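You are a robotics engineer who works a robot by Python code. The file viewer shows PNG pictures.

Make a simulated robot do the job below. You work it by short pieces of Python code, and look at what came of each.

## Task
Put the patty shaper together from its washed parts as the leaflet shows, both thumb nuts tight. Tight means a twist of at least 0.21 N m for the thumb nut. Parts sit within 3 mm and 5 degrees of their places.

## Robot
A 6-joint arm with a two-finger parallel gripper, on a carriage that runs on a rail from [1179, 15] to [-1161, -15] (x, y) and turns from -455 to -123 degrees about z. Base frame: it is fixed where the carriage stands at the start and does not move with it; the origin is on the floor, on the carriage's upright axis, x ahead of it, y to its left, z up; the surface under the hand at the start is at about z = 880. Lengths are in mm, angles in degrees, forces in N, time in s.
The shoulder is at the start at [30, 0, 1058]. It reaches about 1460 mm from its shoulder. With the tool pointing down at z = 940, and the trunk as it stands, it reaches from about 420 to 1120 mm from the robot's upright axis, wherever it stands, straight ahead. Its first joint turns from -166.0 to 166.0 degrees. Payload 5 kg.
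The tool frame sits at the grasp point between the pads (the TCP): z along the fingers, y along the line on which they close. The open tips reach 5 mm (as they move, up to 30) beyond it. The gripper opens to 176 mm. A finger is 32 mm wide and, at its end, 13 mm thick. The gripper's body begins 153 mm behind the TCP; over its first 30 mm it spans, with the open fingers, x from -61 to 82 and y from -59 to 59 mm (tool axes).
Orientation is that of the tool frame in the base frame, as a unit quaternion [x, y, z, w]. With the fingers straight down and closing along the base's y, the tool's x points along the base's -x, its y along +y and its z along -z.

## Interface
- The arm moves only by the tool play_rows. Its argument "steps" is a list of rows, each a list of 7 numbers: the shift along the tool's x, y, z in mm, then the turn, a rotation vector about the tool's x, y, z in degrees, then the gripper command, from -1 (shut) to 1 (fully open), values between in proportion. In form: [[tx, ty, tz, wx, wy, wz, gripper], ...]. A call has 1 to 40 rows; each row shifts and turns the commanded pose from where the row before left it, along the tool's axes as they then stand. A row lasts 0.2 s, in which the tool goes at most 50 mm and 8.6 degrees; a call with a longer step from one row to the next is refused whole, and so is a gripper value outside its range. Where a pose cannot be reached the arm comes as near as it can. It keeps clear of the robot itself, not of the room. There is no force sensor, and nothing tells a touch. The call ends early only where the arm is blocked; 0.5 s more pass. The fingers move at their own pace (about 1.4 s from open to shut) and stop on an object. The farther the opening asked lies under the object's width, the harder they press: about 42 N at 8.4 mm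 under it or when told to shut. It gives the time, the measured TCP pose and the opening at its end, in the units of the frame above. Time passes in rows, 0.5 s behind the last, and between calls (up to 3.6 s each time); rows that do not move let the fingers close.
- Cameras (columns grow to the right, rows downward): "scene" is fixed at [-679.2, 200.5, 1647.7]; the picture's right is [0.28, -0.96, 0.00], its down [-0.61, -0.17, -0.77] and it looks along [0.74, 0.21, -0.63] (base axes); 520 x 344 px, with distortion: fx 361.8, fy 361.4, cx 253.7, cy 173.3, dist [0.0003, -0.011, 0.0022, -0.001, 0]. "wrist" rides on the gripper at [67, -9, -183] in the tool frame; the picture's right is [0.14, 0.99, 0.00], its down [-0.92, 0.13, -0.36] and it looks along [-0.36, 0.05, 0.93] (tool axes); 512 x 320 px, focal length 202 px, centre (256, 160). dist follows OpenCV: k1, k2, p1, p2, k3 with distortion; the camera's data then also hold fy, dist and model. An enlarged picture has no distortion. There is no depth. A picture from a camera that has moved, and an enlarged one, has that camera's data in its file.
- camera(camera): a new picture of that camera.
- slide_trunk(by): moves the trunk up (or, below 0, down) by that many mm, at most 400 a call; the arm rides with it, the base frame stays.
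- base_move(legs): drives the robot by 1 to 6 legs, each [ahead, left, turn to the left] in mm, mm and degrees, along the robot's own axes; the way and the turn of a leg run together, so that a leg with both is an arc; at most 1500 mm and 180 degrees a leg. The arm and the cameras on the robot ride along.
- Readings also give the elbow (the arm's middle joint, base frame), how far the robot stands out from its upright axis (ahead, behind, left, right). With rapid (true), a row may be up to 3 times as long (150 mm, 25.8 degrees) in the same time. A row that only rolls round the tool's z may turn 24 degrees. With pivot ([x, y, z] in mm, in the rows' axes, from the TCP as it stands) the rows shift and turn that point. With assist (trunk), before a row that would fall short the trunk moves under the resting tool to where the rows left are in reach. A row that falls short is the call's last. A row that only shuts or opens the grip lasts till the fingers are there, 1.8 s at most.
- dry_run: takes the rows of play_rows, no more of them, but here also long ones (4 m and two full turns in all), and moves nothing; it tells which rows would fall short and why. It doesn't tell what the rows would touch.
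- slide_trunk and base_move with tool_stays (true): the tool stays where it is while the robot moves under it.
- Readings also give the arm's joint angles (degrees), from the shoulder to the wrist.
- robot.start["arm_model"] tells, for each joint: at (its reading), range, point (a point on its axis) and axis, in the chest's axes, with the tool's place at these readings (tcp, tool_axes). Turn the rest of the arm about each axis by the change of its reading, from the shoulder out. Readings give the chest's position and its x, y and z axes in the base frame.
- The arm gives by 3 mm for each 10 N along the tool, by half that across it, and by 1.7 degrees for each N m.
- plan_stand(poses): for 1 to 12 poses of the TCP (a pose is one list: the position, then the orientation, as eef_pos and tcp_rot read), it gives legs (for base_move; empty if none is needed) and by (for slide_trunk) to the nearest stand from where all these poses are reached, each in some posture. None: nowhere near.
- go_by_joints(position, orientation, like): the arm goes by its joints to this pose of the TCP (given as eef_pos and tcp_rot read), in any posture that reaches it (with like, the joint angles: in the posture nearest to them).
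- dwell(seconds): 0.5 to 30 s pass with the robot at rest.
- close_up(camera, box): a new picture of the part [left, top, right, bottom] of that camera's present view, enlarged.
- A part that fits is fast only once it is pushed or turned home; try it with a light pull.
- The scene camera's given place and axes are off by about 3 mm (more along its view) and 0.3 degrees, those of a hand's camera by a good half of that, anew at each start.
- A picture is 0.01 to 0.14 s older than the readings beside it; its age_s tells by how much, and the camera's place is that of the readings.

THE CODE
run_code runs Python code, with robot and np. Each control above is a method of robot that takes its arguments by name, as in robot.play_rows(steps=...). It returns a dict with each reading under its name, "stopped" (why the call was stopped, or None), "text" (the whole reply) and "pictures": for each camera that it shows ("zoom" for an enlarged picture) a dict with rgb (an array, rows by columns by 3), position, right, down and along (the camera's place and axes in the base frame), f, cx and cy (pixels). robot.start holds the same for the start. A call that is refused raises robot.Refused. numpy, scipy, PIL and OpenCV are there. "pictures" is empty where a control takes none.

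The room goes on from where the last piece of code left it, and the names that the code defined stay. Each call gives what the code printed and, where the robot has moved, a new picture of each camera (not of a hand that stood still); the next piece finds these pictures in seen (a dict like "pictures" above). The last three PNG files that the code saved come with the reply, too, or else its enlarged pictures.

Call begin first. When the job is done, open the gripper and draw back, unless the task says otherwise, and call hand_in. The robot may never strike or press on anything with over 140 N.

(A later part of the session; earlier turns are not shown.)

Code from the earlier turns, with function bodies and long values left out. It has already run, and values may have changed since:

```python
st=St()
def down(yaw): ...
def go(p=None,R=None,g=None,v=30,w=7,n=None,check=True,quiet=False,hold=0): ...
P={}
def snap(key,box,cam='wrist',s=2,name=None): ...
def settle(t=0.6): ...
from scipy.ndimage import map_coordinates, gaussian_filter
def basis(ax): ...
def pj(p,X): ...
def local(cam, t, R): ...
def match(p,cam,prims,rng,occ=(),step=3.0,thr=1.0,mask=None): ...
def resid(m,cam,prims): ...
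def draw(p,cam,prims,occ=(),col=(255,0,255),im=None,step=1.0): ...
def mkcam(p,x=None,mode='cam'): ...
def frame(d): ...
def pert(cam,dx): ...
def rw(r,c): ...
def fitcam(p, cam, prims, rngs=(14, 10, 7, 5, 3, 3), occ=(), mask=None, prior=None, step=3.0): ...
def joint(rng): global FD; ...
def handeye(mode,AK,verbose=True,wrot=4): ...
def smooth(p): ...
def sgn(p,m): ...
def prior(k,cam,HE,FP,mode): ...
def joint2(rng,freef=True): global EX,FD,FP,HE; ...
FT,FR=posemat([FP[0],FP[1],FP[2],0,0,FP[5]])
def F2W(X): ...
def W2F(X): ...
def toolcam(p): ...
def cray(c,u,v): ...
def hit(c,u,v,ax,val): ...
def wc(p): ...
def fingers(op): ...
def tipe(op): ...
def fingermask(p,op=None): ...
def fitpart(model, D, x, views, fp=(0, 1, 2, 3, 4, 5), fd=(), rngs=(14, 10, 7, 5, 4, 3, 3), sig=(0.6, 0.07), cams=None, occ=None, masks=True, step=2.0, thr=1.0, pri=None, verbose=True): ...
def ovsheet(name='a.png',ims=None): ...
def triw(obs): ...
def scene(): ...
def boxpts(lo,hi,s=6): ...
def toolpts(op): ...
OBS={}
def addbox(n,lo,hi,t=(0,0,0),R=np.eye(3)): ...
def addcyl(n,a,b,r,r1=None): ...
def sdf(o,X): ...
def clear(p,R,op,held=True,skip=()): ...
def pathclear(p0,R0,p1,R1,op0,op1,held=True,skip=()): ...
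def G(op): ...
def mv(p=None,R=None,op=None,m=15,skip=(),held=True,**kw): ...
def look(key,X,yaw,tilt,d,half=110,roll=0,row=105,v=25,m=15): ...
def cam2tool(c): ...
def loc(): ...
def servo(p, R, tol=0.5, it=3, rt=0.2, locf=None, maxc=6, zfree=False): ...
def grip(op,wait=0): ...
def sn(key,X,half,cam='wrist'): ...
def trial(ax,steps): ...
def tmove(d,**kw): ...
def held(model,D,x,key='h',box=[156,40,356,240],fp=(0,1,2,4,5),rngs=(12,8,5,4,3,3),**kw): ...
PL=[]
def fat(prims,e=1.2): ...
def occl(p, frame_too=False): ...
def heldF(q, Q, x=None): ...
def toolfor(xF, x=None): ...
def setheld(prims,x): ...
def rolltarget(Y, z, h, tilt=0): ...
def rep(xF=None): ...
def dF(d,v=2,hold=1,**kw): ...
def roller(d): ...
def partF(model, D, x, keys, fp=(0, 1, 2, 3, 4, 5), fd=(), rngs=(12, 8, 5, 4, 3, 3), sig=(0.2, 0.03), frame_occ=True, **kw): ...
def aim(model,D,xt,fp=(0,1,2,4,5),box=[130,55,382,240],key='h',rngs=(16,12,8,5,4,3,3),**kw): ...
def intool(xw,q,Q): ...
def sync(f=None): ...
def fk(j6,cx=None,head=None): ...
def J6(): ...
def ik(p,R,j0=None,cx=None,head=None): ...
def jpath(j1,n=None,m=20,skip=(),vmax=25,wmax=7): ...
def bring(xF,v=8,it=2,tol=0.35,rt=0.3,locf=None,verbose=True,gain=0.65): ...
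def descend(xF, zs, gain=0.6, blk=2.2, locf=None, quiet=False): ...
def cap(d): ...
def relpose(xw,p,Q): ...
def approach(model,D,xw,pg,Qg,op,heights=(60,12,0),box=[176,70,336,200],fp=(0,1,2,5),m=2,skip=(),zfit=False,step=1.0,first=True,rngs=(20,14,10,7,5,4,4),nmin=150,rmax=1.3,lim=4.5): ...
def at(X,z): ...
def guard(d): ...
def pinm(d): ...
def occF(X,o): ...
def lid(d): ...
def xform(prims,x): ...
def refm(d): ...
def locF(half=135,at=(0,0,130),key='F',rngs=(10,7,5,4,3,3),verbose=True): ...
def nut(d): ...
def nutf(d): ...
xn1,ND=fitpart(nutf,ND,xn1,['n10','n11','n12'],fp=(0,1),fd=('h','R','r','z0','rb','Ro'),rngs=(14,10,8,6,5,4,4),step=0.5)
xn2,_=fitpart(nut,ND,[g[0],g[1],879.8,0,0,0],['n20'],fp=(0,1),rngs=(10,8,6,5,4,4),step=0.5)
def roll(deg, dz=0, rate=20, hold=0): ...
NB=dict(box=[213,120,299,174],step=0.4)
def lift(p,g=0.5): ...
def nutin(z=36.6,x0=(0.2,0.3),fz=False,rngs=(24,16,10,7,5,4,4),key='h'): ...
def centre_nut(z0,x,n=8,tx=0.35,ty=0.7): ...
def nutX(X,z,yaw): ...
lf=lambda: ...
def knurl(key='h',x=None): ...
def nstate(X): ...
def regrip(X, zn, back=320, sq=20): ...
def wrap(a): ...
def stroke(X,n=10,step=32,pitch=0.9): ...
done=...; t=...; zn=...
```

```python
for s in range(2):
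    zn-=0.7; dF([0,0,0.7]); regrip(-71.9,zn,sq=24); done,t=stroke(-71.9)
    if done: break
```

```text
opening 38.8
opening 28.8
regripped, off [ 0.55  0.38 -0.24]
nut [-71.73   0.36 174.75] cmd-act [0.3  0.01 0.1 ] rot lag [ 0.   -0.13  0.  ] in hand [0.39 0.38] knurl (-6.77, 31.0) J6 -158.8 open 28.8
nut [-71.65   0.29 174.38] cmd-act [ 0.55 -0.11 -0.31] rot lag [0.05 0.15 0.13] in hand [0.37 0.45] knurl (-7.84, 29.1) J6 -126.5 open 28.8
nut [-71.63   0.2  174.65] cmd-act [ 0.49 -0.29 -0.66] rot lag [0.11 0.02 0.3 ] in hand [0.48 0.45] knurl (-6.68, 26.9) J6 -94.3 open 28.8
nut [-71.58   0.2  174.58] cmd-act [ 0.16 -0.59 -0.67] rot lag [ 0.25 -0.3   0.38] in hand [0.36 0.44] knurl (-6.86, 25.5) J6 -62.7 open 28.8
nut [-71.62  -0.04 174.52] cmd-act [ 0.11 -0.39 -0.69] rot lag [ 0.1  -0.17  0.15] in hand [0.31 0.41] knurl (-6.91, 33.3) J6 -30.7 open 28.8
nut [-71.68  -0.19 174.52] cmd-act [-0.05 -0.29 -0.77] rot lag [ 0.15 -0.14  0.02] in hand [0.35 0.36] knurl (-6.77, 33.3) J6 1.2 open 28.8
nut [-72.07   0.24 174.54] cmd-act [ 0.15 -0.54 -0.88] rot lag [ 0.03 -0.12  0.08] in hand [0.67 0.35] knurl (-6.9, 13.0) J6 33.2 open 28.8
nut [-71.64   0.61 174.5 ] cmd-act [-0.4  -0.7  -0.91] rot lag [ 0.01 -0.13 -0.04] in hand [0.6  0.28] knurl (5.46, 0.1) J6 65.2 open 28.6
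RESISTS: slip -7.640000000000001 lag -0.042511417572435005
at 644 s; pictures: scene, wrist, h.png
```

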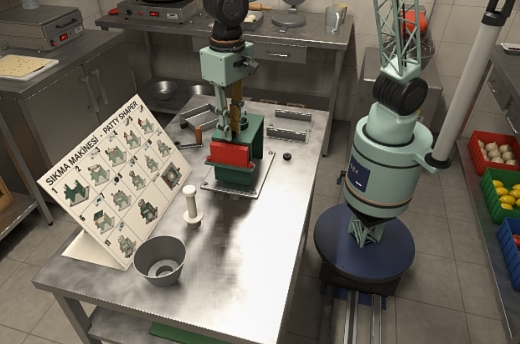

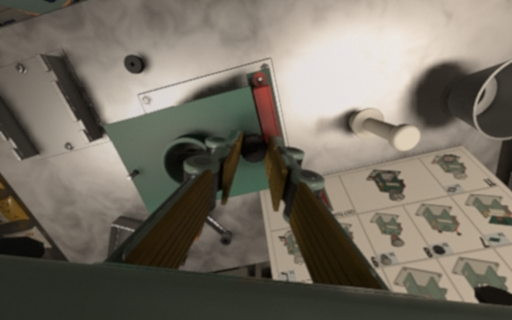

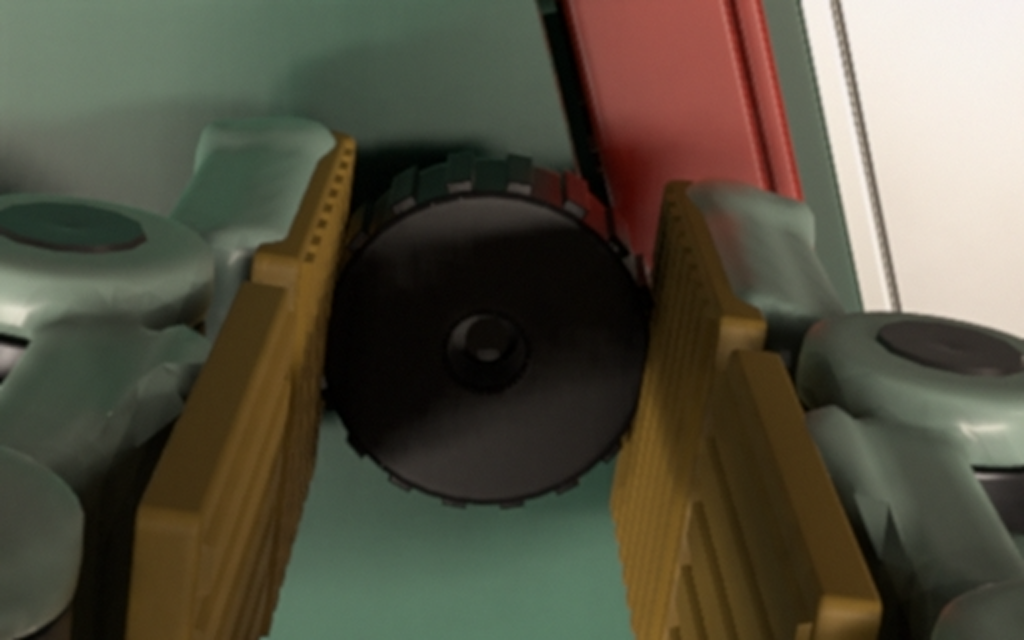

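```python
def knurl(key='h',x=None):
    p=P[key]; x=st.hp[1] if x is None else x; c=toolcam(p); th=np.radians(np.arange(-40,40,0.5)); g=p['rgb'].astype(float).mean(2); prof=0
    for r in np.arange(13.9,15.8,0.1):
        X=np.c_[x[0]-r*np.cos(th),x[1]+r*np.sin(th),np.full(len(th),x[2]-19.0)]
        uv=pj(c,X); prof=prof+map_coordinates(g,[uv[:,1],uv[:,0]],order=1)/4
    prof=prof-np.polyval(np.polyfit(th,prof,3),th); z=(-prof*np.exp(1j*18*th)).mean()
    return round(float(np.degrees(np.angle(z))/18),2),round(float(abs(z)),1)
nstate(-71.9)
for i in range(5):
    roll(8,dz=0.0,rate=4,hold=1); t,er,x=nstate(-71.9)
```

```text
nut [-71.65   0.61 174.51] cmd-act [-0.39 -0.71 -0.92] rot lag [ 0.02 -0.13 -0.04] in hand [0.69 0.28] knurl (-2.33, 8.5) J6 65.2 open 28.6
nut [-71.54   0.65 174.56] cmd-act [-0.52 -0.8  -0.97] rot lag [ 0.19 -0.14 -0.18] in hand [0.65 0.25] knurl (-2.16, 8.7) J6 72.9 open 28.6
nut [-71.49   0.64 174.35] cmd-act [-0.56 -0.7  -0.76] rot lag [ 0.14 -0.12 -0.24] in hand [0.73 0.28] knurl (-2.09, 10.0) J6 80.9 open 28.6
nut [-71.54   0.47 174.5 ] cmd-act [-0.41 -0.45 -0.91] rot lag [ 0.11  0.03 -0.44] in hand [0.85 0.29] knurl (-1.96, 11.9) J6 88.9 open 28.6
nut [-71.52   0.29 174.41] cmd-act [-0.31 -0.14 -0.82] rot lag [-0.03  0.21 -0.16] in hand [0.83 0.34] knurl (0.28, 12.7) J6 97.4 open 28.6
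nut [-71.54   0.32 174.46] cmd-act [-0.45 -0.22 -0.87] rot lag [ 0.15 -0.08 -0.06] in hand [0.93 0.4 ] knurl (7.49, 11.9) J6 105.1 open 28.8
at 648 s; pictures: scene, wrist, h.png
```

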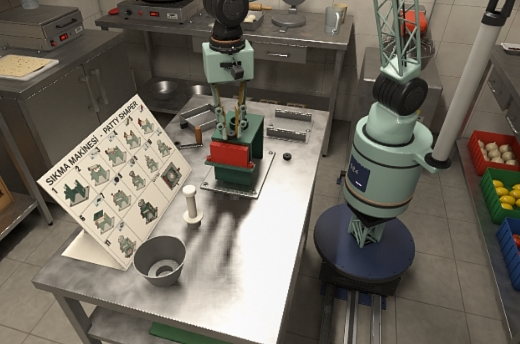

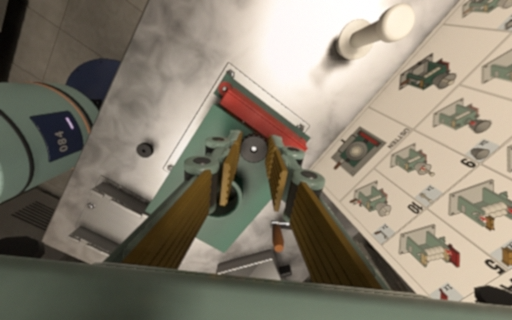

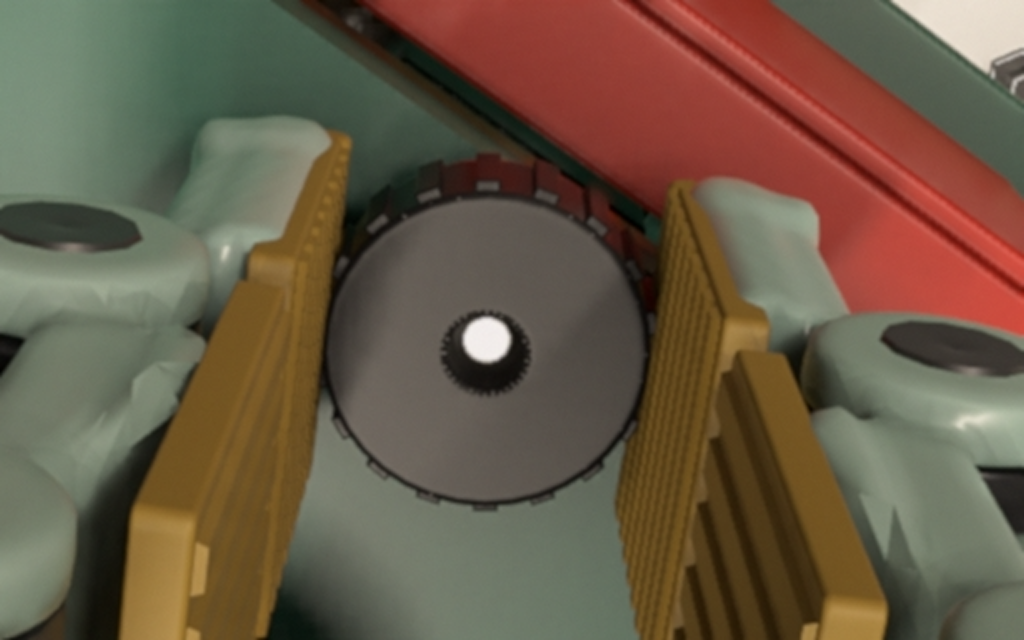

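```python
def yawnow(n=2):
    ys=[]
    for i in range(n):
        q,Q=lf(); ys.append(np.degrees((Q*st.cR.inv()).as_rotvec())[2])
    return float(np.mean(ys))
def springback():
    a=yawnow(); j0=st.r['joint angles']; grip(39,1); b=yawnow(); print('yaw before/after',round(a,2),round(b,2),'twist ~',round((a-b)/1.7,2),'N m',j0,st.r['joint angles']); return (a-b)/1.7
springback()
```

```text
opening 39.1
yaw before/after 0.06 -0.08 twist ~ 0.08 N m [-4.8, 18.9, 0.0, 105.9, 0.0, 55.2, 105.1] [-4.8, 18.9, 0.0, 105.8, -0.1, 55.3, 105.3]
at 648 s; pictures: scene, wrist, 1383_zoom.png, 1386_zoom.png, 1388_zoom.png
```

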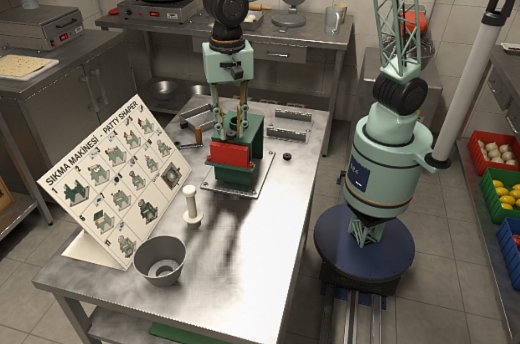

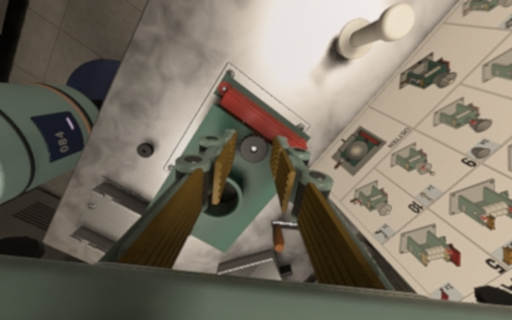

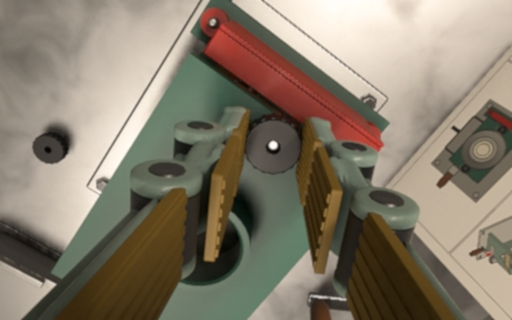

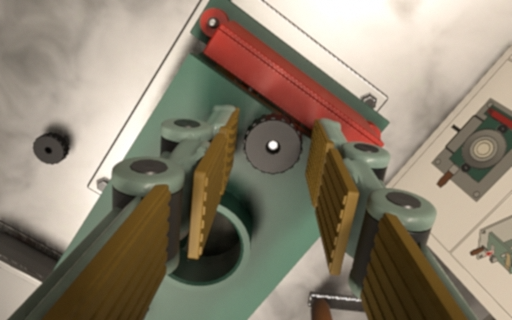

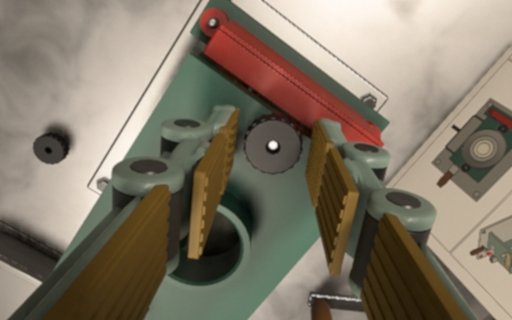

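```python
zn=174.3; regrip(-71.9,zn,back=200,sq=16); t,er,x=nstate(-71.9)
for i in range(10):
    roll(7,dz=0.0,rate=3.5,hold=0); t,er,x=nstate(-71.9)
```

```text
opening 39.1
opening 28.8
regripped, off [-0.08  0.22 -0.09]
nut [-71.86   0.   174.3 ] cmd-act [-0.13  0.22  0.  ] rot lag [-0.   -0.    0.04] in hand [0.66 0.38] knurl (8.22, 12.4) J6 -94.8 open 28.8
nut [-71.86   0.04 174.26] cmd-act [-0.17  0.09  0.04] rot lag [ 0.08 -0.05 -0.29] in hand [0.7  0.46] knurl (-6.19, 11.9) J6 -88.1 open 28.1
nut [-71.88   0.09 174.29] cmd-act [-0.18  0.01  0.01] rot lag [ 0.04 -0.09 -0.53] in hand [0.71 0.4 ] knurl (-5.26, 12.2) J6 -81.5 open 28.1
nut [-71.77   0.07 174.25] cmd-act [-0.38 -0.05  0.05] rot lag [ 0.1  -0.21 -0.6 ] in hand [0.65 0.42] knurl (-4.56, 10.8) J6 -74.7 open 28.1
nut [-71.77   0.14 174.22] cmd-act [-0.4  -0.19  0.08] rot lag [ 0.15 -0.19 -0.51] in hand [0.51 0.39] knurl (-4.44, 12.9) J6 -67.6 open 28.1
nut [-71.84   0.16 174.2 ] cmd-act [-0.32 -0.23  0.1 ] rot lag [ 0.1  -0.14 -0.35] in hand [0.5  0.41] knurl (-4.67, 12.8) J6 -60.4 open 28.1
nut [-71.92   0.04 174.  ] cmd-act [-0.4  -0.16  0.3 ] rot lag [ 0.12 -0.34 -0.67] in hand [0.52 0.31] knurl (-4.07, 14.2) J6 -53.8 open 28.1
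nut [-71.88   0.02 174.27] cmd-act [-0.44 -0.16  0.03] rot lag [ 0.11 -0.27 -0.69] in hand [0.5  0.38] knurl (-3.78, 15.7) J6 -46.8 open 28.1
nut [-71.84  -0.01 174.29] cmd-act [-0.56 -0.09  0.01] rot lag [-0.   -0.34 -0.8 ] in hand [0.36 0.26] knurl (-2.58, 20.2) J6 -39.9 open 28.1
nut [-71.61  -0.06 174.2 ] cmd-act [-0.75 -0.03  0.1 ] rot lag [-0.04 -0.2  -0.53] in hand [0.32 0.29] knurl (-2.17, 20.8) J6 -32.4 open 28.4
nut [-71.63   0.17 173.76] cmd-act [-0.8  -0.25  0.54] rot lag [-0.09 -0.24 -0.8 ] in hand [0.29 0.33] knurl (-1.65, 21.8) J6 -25.7 open 28.4
at 660 s; pictures: scene, wrist, h.png
```

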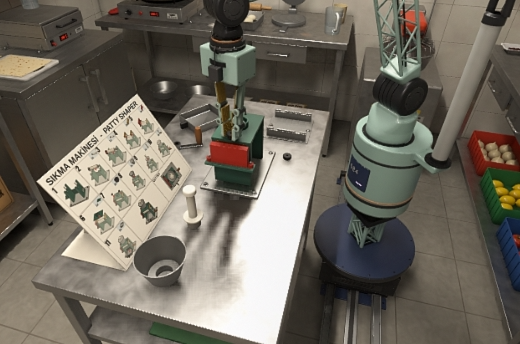

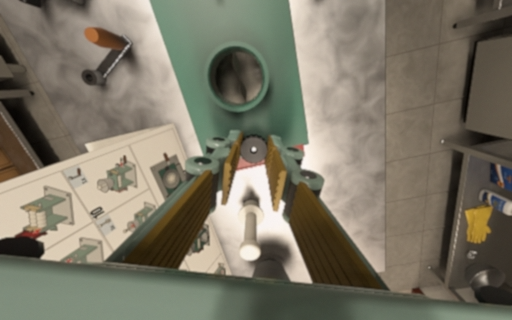

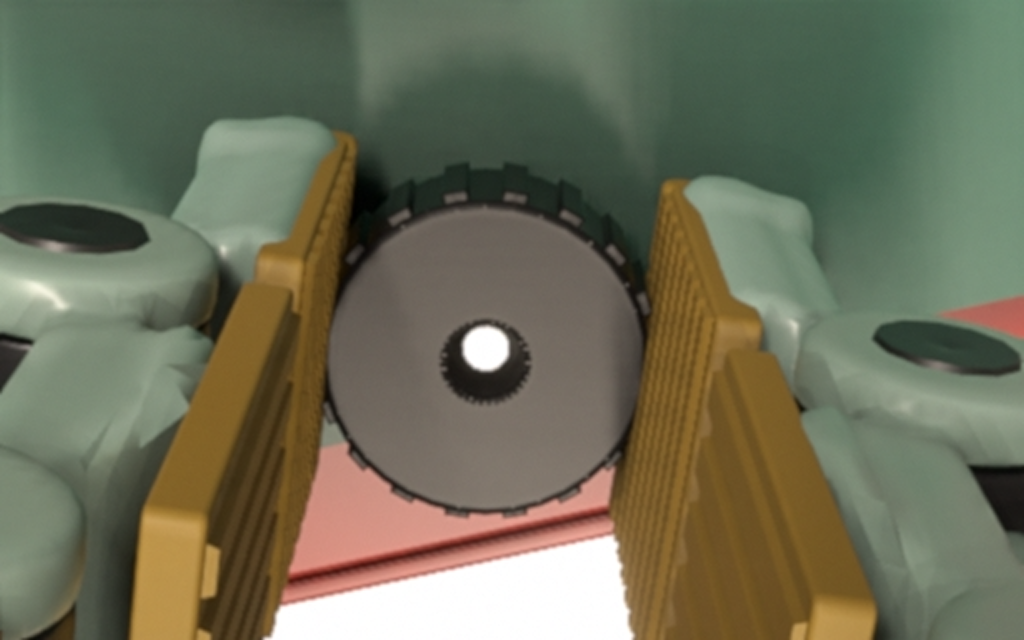

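```python
springback()
sn('s',F2W([-72,0,185]),44,'scene')
```

```text
opening 39.2
yaw before/after 0.8 -0.52 twist ~ 0.78 N m [-4.8, 18.8, 0.0, 106.0, 0.0, 55.0, -25.7] [-4.7, 18.9, 0.0, 105.9, 0.0, 55.1, -24.6]
at 661 s; pictures: scene, wrist, s.png
```

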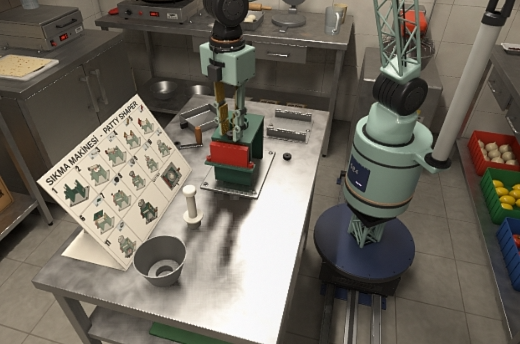

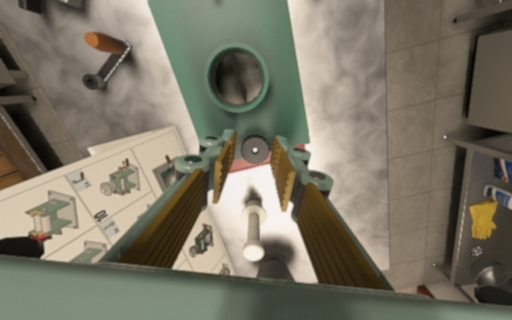

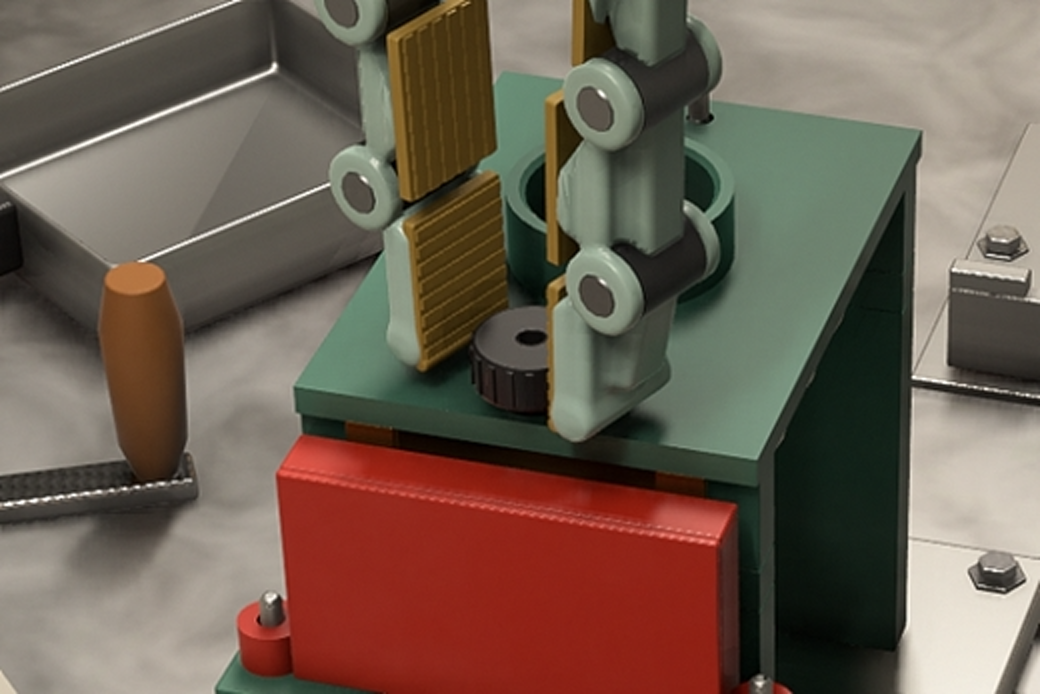

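```python
st.hp=None; st.held=None; sync(lf)
dF([0,0,30],v=8); dF([0,0,50],v=20)
PL.append((nutf(ND),[-71.9,0,173.9,0,0,0])); addcyl('nutA',F2W([-71.9,0,173]),F2W([-71.9,0,194]),15.2)
Qg=down(190); pg=np.r_[xn2[:2],879.8+36.6]-Qg.apply([0,0.3,0])
print([(k,round(d,1)) for k,d in sorted(clear(pg,Qg,46,skip=('nut2',)).items(),key=lambda a:a[1])[:4]])
mv(np.r_[pg[:2],st.cp[2]],Qg,op=46,hold=1,quiet=True); sync()
x,xt=approach(nut,ND,xn2,pg,Qg,46,heights=(60,20,0),skip=('nut2',),m=4,fp=(0,1),nmin=40,rmax=1.8,box=[203,85,309,170],step=0.5)
q,Q=loc(); z0=q[2]-879.8; x=nutin(z0); x=centre_nut(z0,x); ovsheet()
```

```text
[('table', 5.5), ('frame0', 11.3), ('lidP', 24.7), ('frame109', 27.7)]
h 60 part off [ 1.69 -0.78  0.36] rot [ 0.25 -0.21  0.24] [ 1.05 79.  ] vs expected [ 1.   -0.92  0.  ]
h 20 part off [ 0.14 -0.58 -0.63] rot [-0.08 -0.18 -0.34] [ 1.13 80.  ] vs expected [ 1.01 -0.04  0.  ]
h 0 part off [-0.68  0.38 -0.67] rot [0.02 0.21 0.3 ] [ 1.41 78.  ] vs expected [ 1.47 -0.22  0.  ]
fit [  0.24   0.62  36.12 180.     0.     0.  ] {} res 1.31 78 sd [0.03 0.03]
at 672 s; pictures: scene, wrist, h.png, a.png
```

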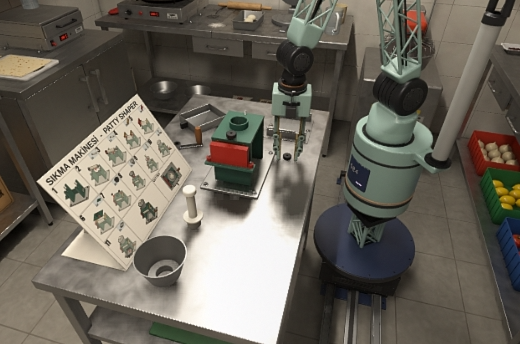

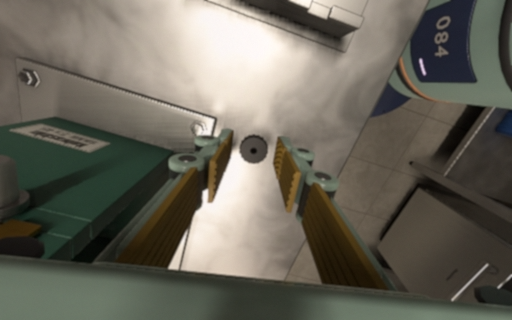

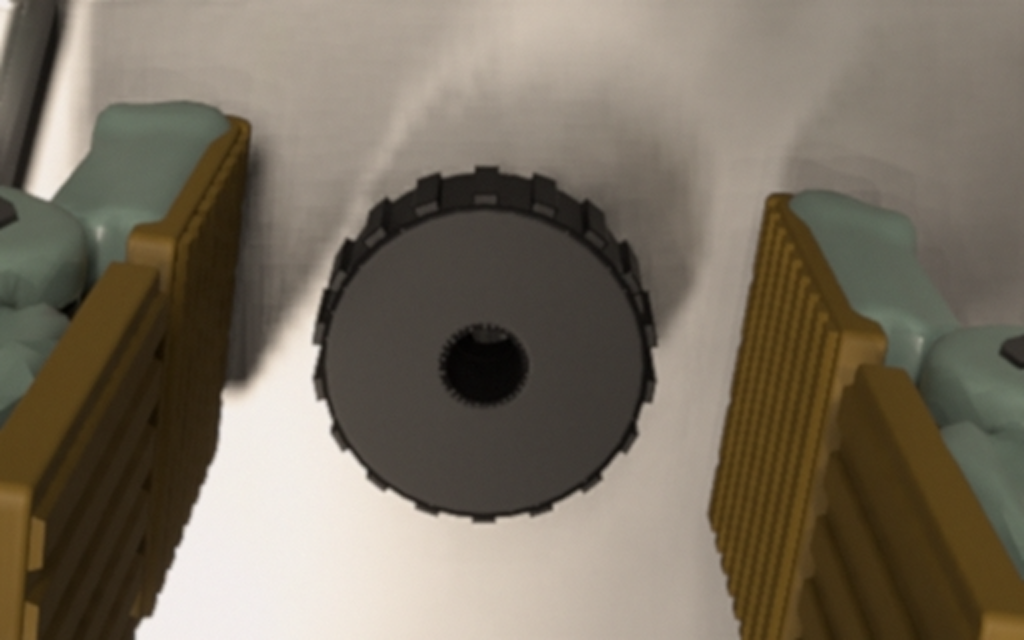

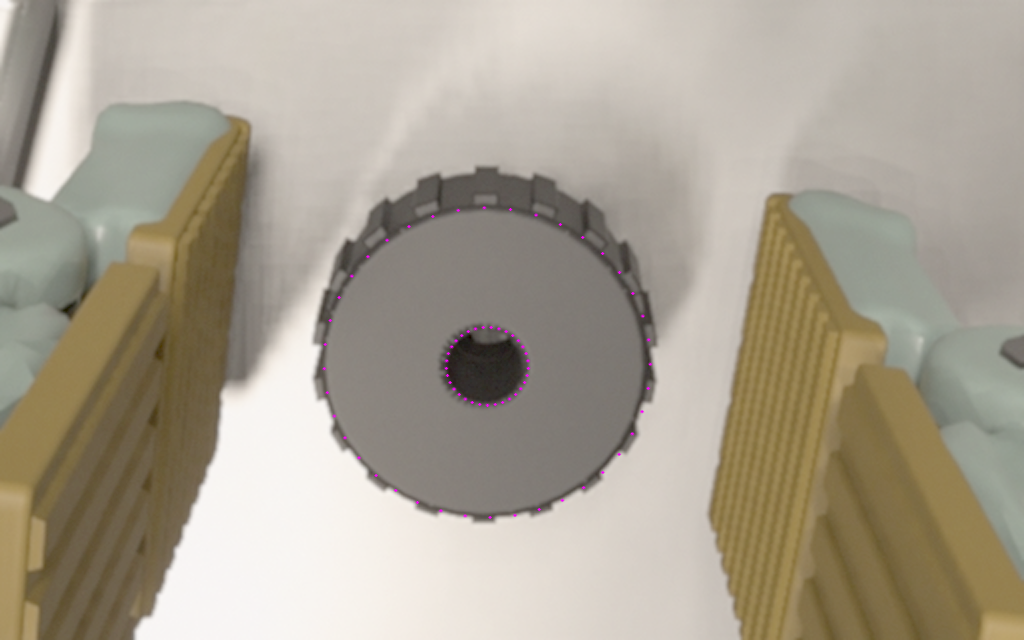

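```python
grip(20,2); go(st.cp+[0,0,15],v=5,quiet=True); go(st.cp+[0,0,120],v=20,hold=2,quiet=True)
xh=nutin(z0); setheld(nutf(ND),xh); del OBS['nut2']; sync()
p,Q=toolfor(nutX(71.9,225,282)); mv([st.cp[0],st.cp[1],p[2]],quiet=True); mv(p,Q,hold=2,quiet=True); settle()
lf=lambda:locF(at=(45,0,165),half=125,verbose=False)
sync(lf); print(heldF(st.q,st.Q)[0],st.res,J6())
bring(nutX(71.9,191,282),it=3,locf=lf); ovsheet()
ok=descend(nutX(71.9,174,282),[189,187,185,183,181,179,177,175],locf=lf,blk=2.0)
```

```text
opening 28.2
fit [  0.23   0.52  36.12 180.     0.     0.  ] {} res 1.37 67 sd [0.03 0.04]
[ 69.32   1.91 228.65] (0.5069060386053454, 535) [   5.5    9.9  111.8   -0.1   58.4 -158.8]
part at [ 72.85  -1.1  190.4 ] rot err [-0.06 -0.16 -0.  ] [  0.45 418.  ]
part at [ 72.59  -0.21 190.11] rot err [-0.04 -0.14  0.02] [  0.47 408.  ]
part at [ 72.6   -0.36 190.86] rot err [-0.02 -0.11  0.03] [  0.44 420.  ]
part at [ 72.55  -0.31 190.83] rot err [-0.02 -0.11  0.03] [  0.46 421.  ]
want 189 part at [ 72.34   1.03 190.07] rot err [-0.16 -0.21  0.  ] [  0.48 396.  ]
want 187 part at [ 71.22  -0.56 187.4 ] rot err [-0.02 -0.1   0.03] [  0.46 397.  ]
want 185 part at [ 72.38   0.12 184.75] rot err [-0.05 -0.12 -0.02] [  0.46 387.  ]
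want 183 part at [ 72.43   0.34 183.44] rot err [-0.1  -0.1  -0.01] [  0.5 368. ]
want 181 part at [ 71.36  -0.05 182.2 ] rot err [-0.02 -0.18  0.03] [  0.47 373.  ]
want 179 part at [ 72.08   0.08 179.28] rot err [-0.01 -0.12  0.04] [  0.78 365.  ]
want 177 part at [ 71.82   0.37 178.21] rot err [ 0.08 -0.1   0.  ] [  0.67 359.  ]
want 175 part at [ 71.85   0.48 178.37] rot err [ 0.   -0.03 -0.03] [  0.53 358.  ]
BLOCKED
at 690 s; pictures: scene, wrist, h.png, a.png
```

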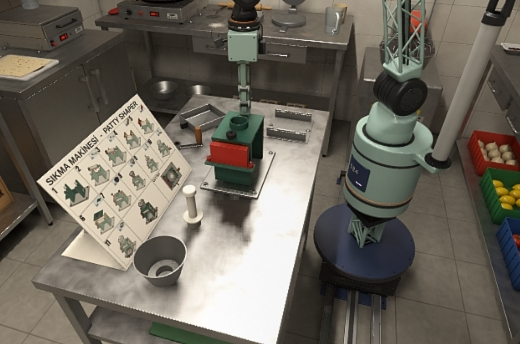

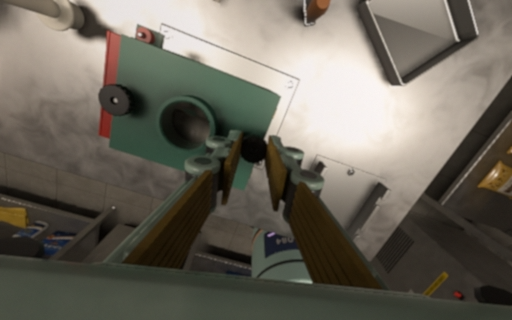

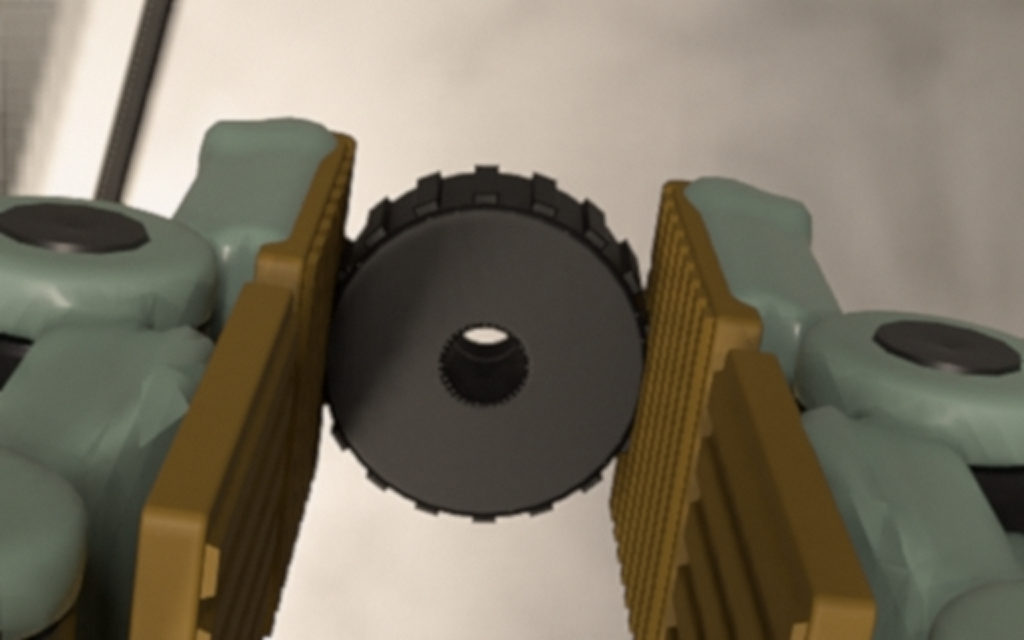

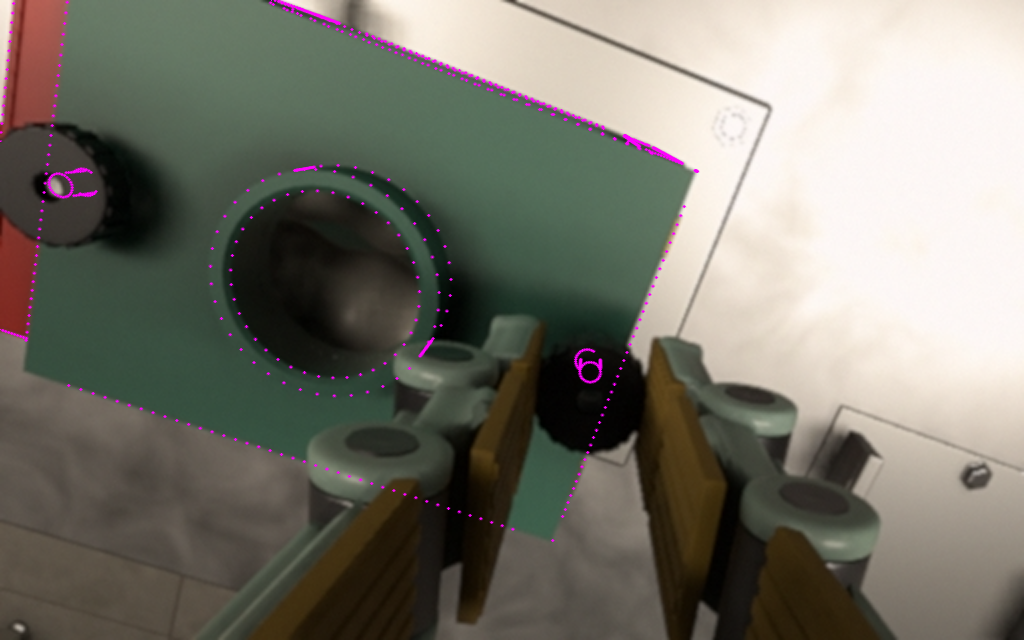

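```python
dF([0,-0.3,0.8]); t0,_,_=nstate(71.9)
for i in range(4):
    roll(80,dz=0.22,rate=12,hold=1); t,er,x=nstate(71.9)
d=FR.T@(st.cp-st.q); dF([-0.6*d[0],-0.6*d[1],-d[2]+2]); t1,er,x=nstate(71.9); dF([0,0,-2])
assert t1[2]<t0[2]+0.1 and t1[2]-t[2]<0.6
zn=177.3
for s in range(2):
    regrip(71.9,zn,sq=20); nstate(71.9); dF([0,0,-0.8])
    for i in range(4):
        roll(80,dz=0.2,rate=12,hold=1); t,er,x=nstate(71.9)
    zn-=0.75; dF([0,0,0.8])
```

```text
nut [ 71.77   0.11 177.95] cmd-act [-1.79  0.1  -0.92] rot lag [-0.17 -0.04 -0.15] in hand [0.32 0.48] knurl (7.33, 32.2) J6 -159.4 open 28.2
nut [ 72.56   0.01 178.22] cmd-act [-2.41 -0.52 -1.41] rot lag [-0.17  0.31 -0.44] in hand [0.35 0.51] knurl (6.76, 7.5) J6 -79.3 open 28.2
nut [ 71.95  -0.29 177.82] cmd-act [-2.58 -0.34 -1.23] rot lag [-0.1   0.21 -0.2 ] in hand [0.36 0.3 ] knurl (6.96, 12.9) J6 0.9 open 28.1
nut [ 71.31  -0.15 177.58] cmd-act [-2.24  0.16 -1.21] rot lag [-0.    0.06 -0.07] in hand [0.3  0.47] knurl (7.08, 37.3) J6 80.8 open 28.1
nut [ 71.47   0.5  177.42] cmd-act [-1.7  -0.05 -1.26] rot lag [-0.2   0.11 -0.22] in hand [0.27 0.42] knurl (5.91, 42.5) J6 160.7 open 28.1
nut [ 71.5    0.5  177.42] cmd-act [-0.72  0.02  2.  ] rot lag [-0.25  0.11 -0.17] in hand [0.3  0.39] knurl (6.02, 41.3) J6 160.8 open 28.1
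opening 39.0
opening 28.8
regripped, off [-0.67 -0.42 -1.16]
nut [ 71.67  -0.52 179.63] cmd-act [-0.45  0.14 -2.33] rot lag [-0.08 -0.   -0.  ] in hand [0.42 0.24] knurl (6.04, 10.1) J6 -159.4 open 28.8
nut [ 72.03  -0.05 179.97] cmd-act [-0.69 -0.97 -3.67] rot lag [ 0.12  0.04 -0.05] in hand [0.69 0.35] knurl (6.19, 1.1) J6 -79.6 open 28.8
nut [ 71.85   0.09 179.73] cmd-act [-1.   -1.42 -3.63] rot lag [0.34 0.07 0.19] in hand [0.72 0.34] knurl (6.71, 2.0) J6 0.7 open 28.8
nut [ 71.63  -0.08 179.28] cmd-act [-1.05 -0.71 -3.38] rot lag [0.22 0.05 0.22] in hand [0.72 0.25] knurl (7.78, 2.0) J6 80.6 open 28.8
nut [ 71.57  -0.02 179.27] cmd-act [-0.7  -0.41 -3.57] rot lag [ 0.19 -0.16  0.17] in hand [0.49 0.4 ] knurl (4.52, 25.4) J6 160.3 open 28.8
opening 38.4
opening 28.7
regripped, off [-0.48 -0.23  0.87]
nut [ 71.64  -0.11 176.35] cmd-act [-0.22 -0.14  0.2 ] rot lag [0.04 0.   0.02] in hand [0.35 0.34] knurl (7.89, 33.4) J6 -159.6 open 28.7
nut [ 72.42   0.15 176.45] cmd-act [-0.89 -0.84 -0.9 ] rot lag [-0.09  0.04  0.05] in hand [0.3  0.39] knurl (7.27, 6.9) J6 -79.3 open 28.7
nut [ 72.1   -0.19 176.17] cmd-act [-0.99 -0.77 -0.82] rot lag [0.06 0.18 0.03] in hand [0.29 0.27] knurl (7.53, 12.3) J6 0.9 open 28.7
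nut [ 71.42  -0.34 175.94] cmd-act [-0.57 -0.31 -0.79] rot lag [ 0.29  0.18 -0.15] in hand [0.32 0.41] knurl (7.97, 42.3) J6 80.5 open 28.7
nut [ 71.24   0.37 175.62] cmd-act [-0.03 -0.6  -0.67] rot lag [0.16 0.1  0.2 ] in hand [0.29 0.26] knurl (7.6, 35.6) J6 160.8 open 28.7
at 732 s; pictures: scene, wrist, h.png
```

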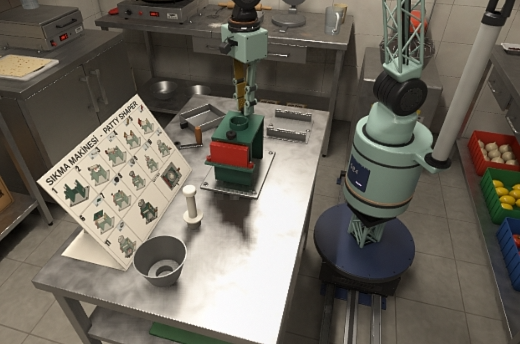

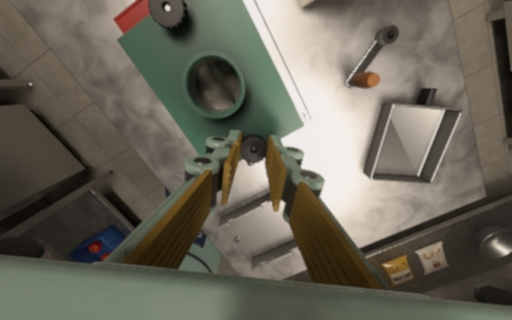

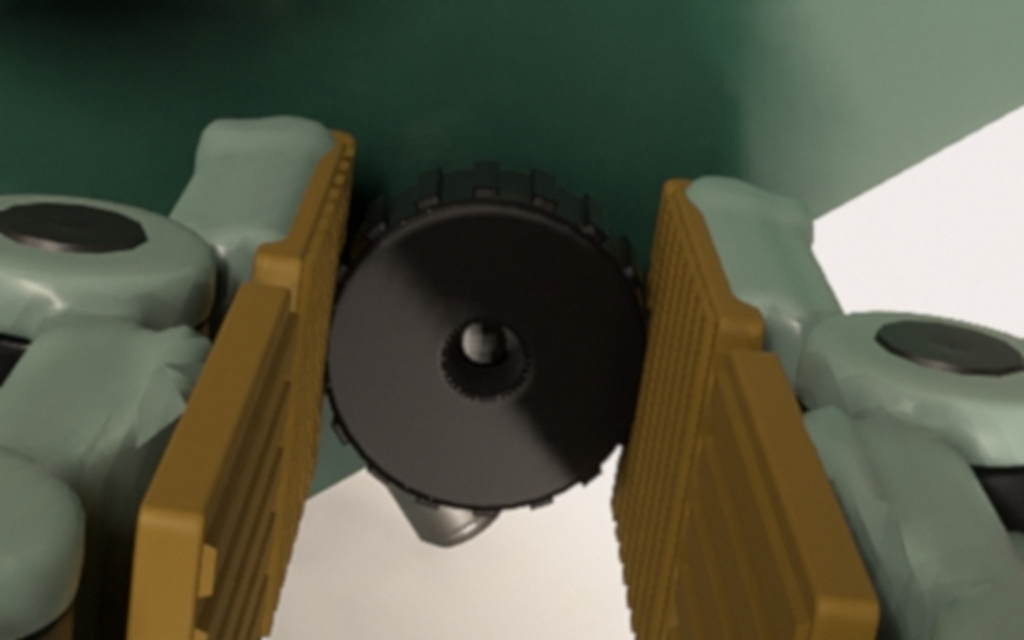

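```python
def regrip(X,zn,back=320,sq=20):
    hp=st.hp; grip(39,0); roll(-back,rate=22,hold=1)
    for i in range(6):
        q,Q=lf(); e=W2F(q+Q.apply([0.25,0.33,36.4]))-[X,0,zn]
        if (np.abs(e[:2]).max()<0.6 and abs(e[2])<1.0) or i==5: break
        dF(-e*0.6)
    st.cp=q.copy(); st.cR=Q
    grip(sq,1); st.hp=(hp[0],np.array([0.25,0.33,W2F(q)[2]-zn,180,0,0.]))
    print('regripped, off',e)
def stroke2(X,n,step,lim=-0.5):
    t,er,x=nstate(X); dF([0,0,-0.5]); lags=[]
    for i in range(n):
        roll(step,dz=0.85*step/360,rate=min(11,step/2),hold=1); t,er,x=nstate(X); lags.append(er[2])
        if er[2]<lim: print('RESISTS'); return True
    return False
zn=175.7; regrip(71.9,zn,sq=16); done=stroke2(71.9,8,40)
if not done:
    zn=174.9; dF([0,0,0.5]); regrip(71.9,zn,sq=16); done=stroke2(71.9,16,20)
```

```text
opening 39.6
opening 28.5
regripped, off [-0.49  0.16 -0.  ]
nut [ 71.79   0.2  175.94] cmd-act [-0.33 -0.03 -0.24] rot lag [-0.02  0.08 -0.  ] in hand [0.48 0.36] knurl (7.84, 35.1) J6 -159.1 open 28.5
nut [ 72.11  -0.81 175.87] cmd-act [-0.48  0.9  -0.76] rot lag [-0.27  0.14 -0.07] in hand [0.56 0.38] knurl (7.86, 15.4) J6 -119.3 open 28.5
nut [ 72.25  -0.01 175.77] cmd-act [-0.69 -0.37 -0.76] rot lag [0.03 0.11 0.14] in hand [0.57 0.42] knurl (7.16, 8.4) J6 -79.1 open 28.1
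nut [ 72.18  -0.12 175.79] cmd-act [-0.82 -0.39 -0.87] rot lag [-0.04  0.14 -0.  ] in hand [0.52 0.38] knurl (6.69, 11.4) J6 -39.1 open 28.1
nut [ 72.04  -0.01 175.41] cmd-act [-0.97 -0.43 -0.59] rot lag [-0.16  0.13 -0.13] in hand [0.55 0.32] knurl (6.75, 12.0) J6 1.0 open 28.1
nut [ 71.99  -0.19 175.7 ] cmd-act [-1.02  0.03 -0.98] rot lag [-0.29  0.3  -0.21] in hand [0.66 0.36] knurl (5.53, 24.4) J6 41.0 open 28.1
nut [ 71.48  -0.09 175.  ] cmd-act [-0.69  0.09 -0.36] rot lag [-0.11  0.09 -0.02] in hand [0.42 0.38] knurl (7.2, 38.3) J6 80.9 open 28.1
nut [ 71.44   0.01 175.07] cmd-act [-0.53  0.2  -0.53] rot lag [-0.04  0.05  0.21] in hand [0.38 0.37] knurl (6.48, 32.5) J6 121.0 open 28.1
nut [ 71.41   0.21 175.02] cmd-act [-0.24  0.03 -0.58] rot lag [ 0.03  0.04 -0.08] in hand [0.53 0.32] knurl (6.6, 36.5) J6 160.6 open 28.1
opening 39.2
opening 28.6
regripped, off [-0.57 -0.23 -0.24]
nut [ 71.34  -0.21 174.64] cmd-act [-0.04 -0.02  0.26] rot lag [ 0.01 -0.04  0.01] in hand [0.44 0.27] knurl (7.2, 30.0) J6 -159.5 open 28.6
nut [ 72.13   0.82 176.24] cmd-act [-0.71 -1.38 -1.89] rot lag [ 0.35 -0.01  0.32] in hand [0.28 0.37] knurl (5.66, 18.2) J6 -139.4 open 28.6
nut [ 72.08  -0.49 176.01] cmd-act [-0.63  0.02 -1.71] rot lag [-0.01 -0.02  0.05] in hand [0.28 0.37] knurl (6.16, 12.5) J6 -119.6 open 28.6
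nut [ 72.45   0.38 176.  ] cmd-act [-1.01 -1.04 -1.74] rot lag [ 0.06 -0.04  0.22] in hand [0.34 0.33] knurl (6.47, 9.0) J6 -99.2 open 28.6
nut [ 72.69   0.29 176.  ] cmd-act [-1.25 -1.   -1.79] rot lag [-0.07  0.06  0.11] in hand [0.38 0.23] knurl (6.13, 7.3) J6 -79.2 open 28.6
nut [ 72.77  -0.23 176.42] cmd-act [-1.53 -0.55 -2.26] rot lag [-0.12 -0.12  0.09] in hand [0.38 0.29] knurl (5.88, 9.5) J6 -59.3 open 28.6
nut [ 72.55  -0.2  176.02] cmd-act [-1.18 -0.83 -1.9 ] rot lag [0.16 0.29 0.25] in hand [0.38 0.29] knurl (5.47, 10.4) J6 -39.0 open 28.6
nut [ 72.5   -0.44 175.78] cmd-act [-1.33 -0.66 -1.71] rot lag [ 0.24  0.19 -0.09] in hand [0.39 0.29] knurl (5.46, 11.1) J6 -19.4 open 28.6
nut [ 72.26  -0.49 175.65] cmd-act [-1.23 -0.69 -1.63] rot lag [ 0.4   0.2  -0.13] in hand [0.41 0.25] knurl (5.58, 12.3) J6 0.6 open 28.6
nut [ 71.97  -0.61 175.7 ] cmd-act [-1.07 -0.43 -1.73] rot lag [ 0.29  0.19 -0.01] in hand [0.55 0.37] knurl (5.39, 18.4) J6 20.6 open 28.6
nut [ 71.92  -0.64 176.33] cmd-act [-1.08 -0.4  -2.4 ] rot lag [ 0.47  0.23 -0.16] in hand [0.61 0.37] knurl (4.27, 24.4) J6 40.3 open 28.6
nut [ 71.41  -0.52 175.39] cmd-act [-0.71 -0.26 -1.51] rot lag [ 0.27  0.09 -0.31] in hand [0.41 0.3 ] knurl (4.09, 25.2) J6 60.3 open 28.6
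nut [ 71.29  -0.33 175.53] cmd-act [-0.53 -0.31 -1.7 ] rot lag [ 0.27  0.18 -0.66] in hand [0.4  0.25] knurl (7.14, 42.8) J6 80.1 open 28.6
RESISTS
at 769 s; pictures: scene, wrist, h.png
```

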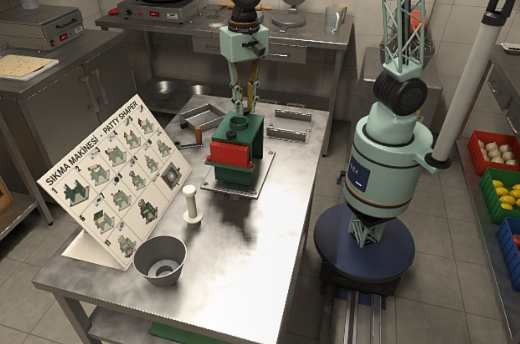

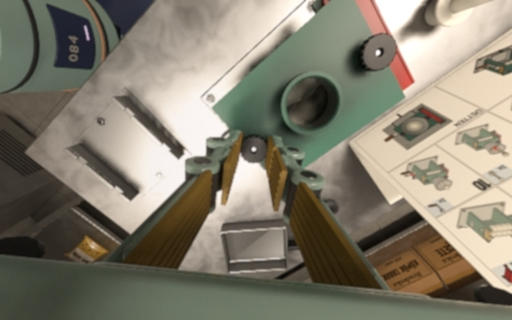

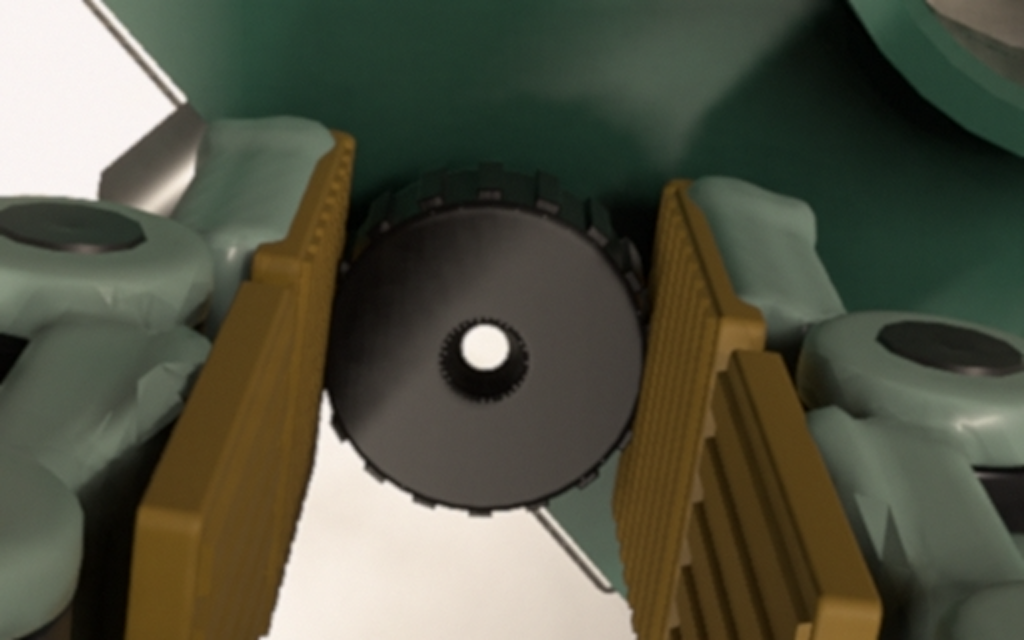

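```python
lags=[]
for i in range(10):
    roll(7,dz=0.0,rate=3.5,hold=0); t,er,x=nstate(71.9); lags.append(er[2])
    if len(lags)>=4 and np.mean(lags[-3:])<-0.8: break
tw=springback()
```

```text
nut [ 71.4   -0.38 175.61] cmd-act [-0.66 -0.29 -1.78] rot lag [ 0.41  0.12 -0.64] in hand [0.47 0.34] knurl (6.42, 39.7) J6 86.9 open 28.6
nut [ 72.27   0.21 175.37] cmd-act [-1.52 -0.86 -1.54] rot lag [ 0.45  0.11 -0.26] in hand [0.77 0.17] knurl (-7.22, 7.1) J6 94.1 open 28.6
nut [ 71.38  -0.27 175.05] cmd-act [-0.75 -0.28 -1.22] rot lag [ 0.37 -0.11  0.07] in hand [0.55 0.26] knurl (-1.2, 39.8) J6 101.5 open 28.6
nut [ 71.53  -0.1  175.01] cmd-act [-0.9  -0.35 -1.17] rot lag [ 0.28 -0.16 -0.21] in hand [0.6  0.31] knurl (4.68, 32.3) J6 108.1 open 28.1
nut [ 71.46  -0.12 175.02] cmd-act [-0.53 -0.34 -1.19] rot lag [ 0.35  0.28 -0.55] in hand [0.46 0.33] knurl (6.01, 34.0) J6 115.1 open 28.1
nut [ 71.25  -0.03 174.99] cmd-act [-0.36 -0.37 -1.16] rot lag [ 0.29  0.14 -0.43] in hand [0.28 0.36] knurl (6.9, 35.4) J6 122.1 open 28.1
nut [ 71.19   0.07 174.93] cmd-act [-0.12 -0.42 -1.1 ] rot lag [ 0.26  0.37 -0.78] in hand [0.19 0.23] knurl (8.03, 36.0) J6 129.2 open 28.4
nut [ 71.11   0.21 174.96] cmd-act [-0.32 -0.43 -1.13] rot lag [ 0.09 -0.15 -0.79] in hand [0.23 0.34] knurl (7.06, 23.8) J6 135.8 open 28.4
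nut [ 71.14  -0.2  173.68] cmd-act [-0.28 -0.03  0.15] rot lag [ 0.15 -0.11 -0.71] in hand [0.26 0.39] knurl (9.97, 50.7) J6 142.8 open 28.4
nut [ 71.15   0.3  174.88] cmd-act [-0.24 -0.49 -1.04] rot lag [ 0.1  -0.11 -0.82] in hand [0.29 0.36] knurl (6.48, 50.9) J6 149.8 open 28.4
opening 39.4
yaw before/after 0.82 -0.12 twist ~ 0.56 N m [5.6, 12.0, 0.0, 116.3, -0.1, 51.5, 149.8] [5.6, 12.0, 0.0, 116.3, -0.1, 51.6, 150.8]
at 777 s; pictures: scene, wrist, h.png
```

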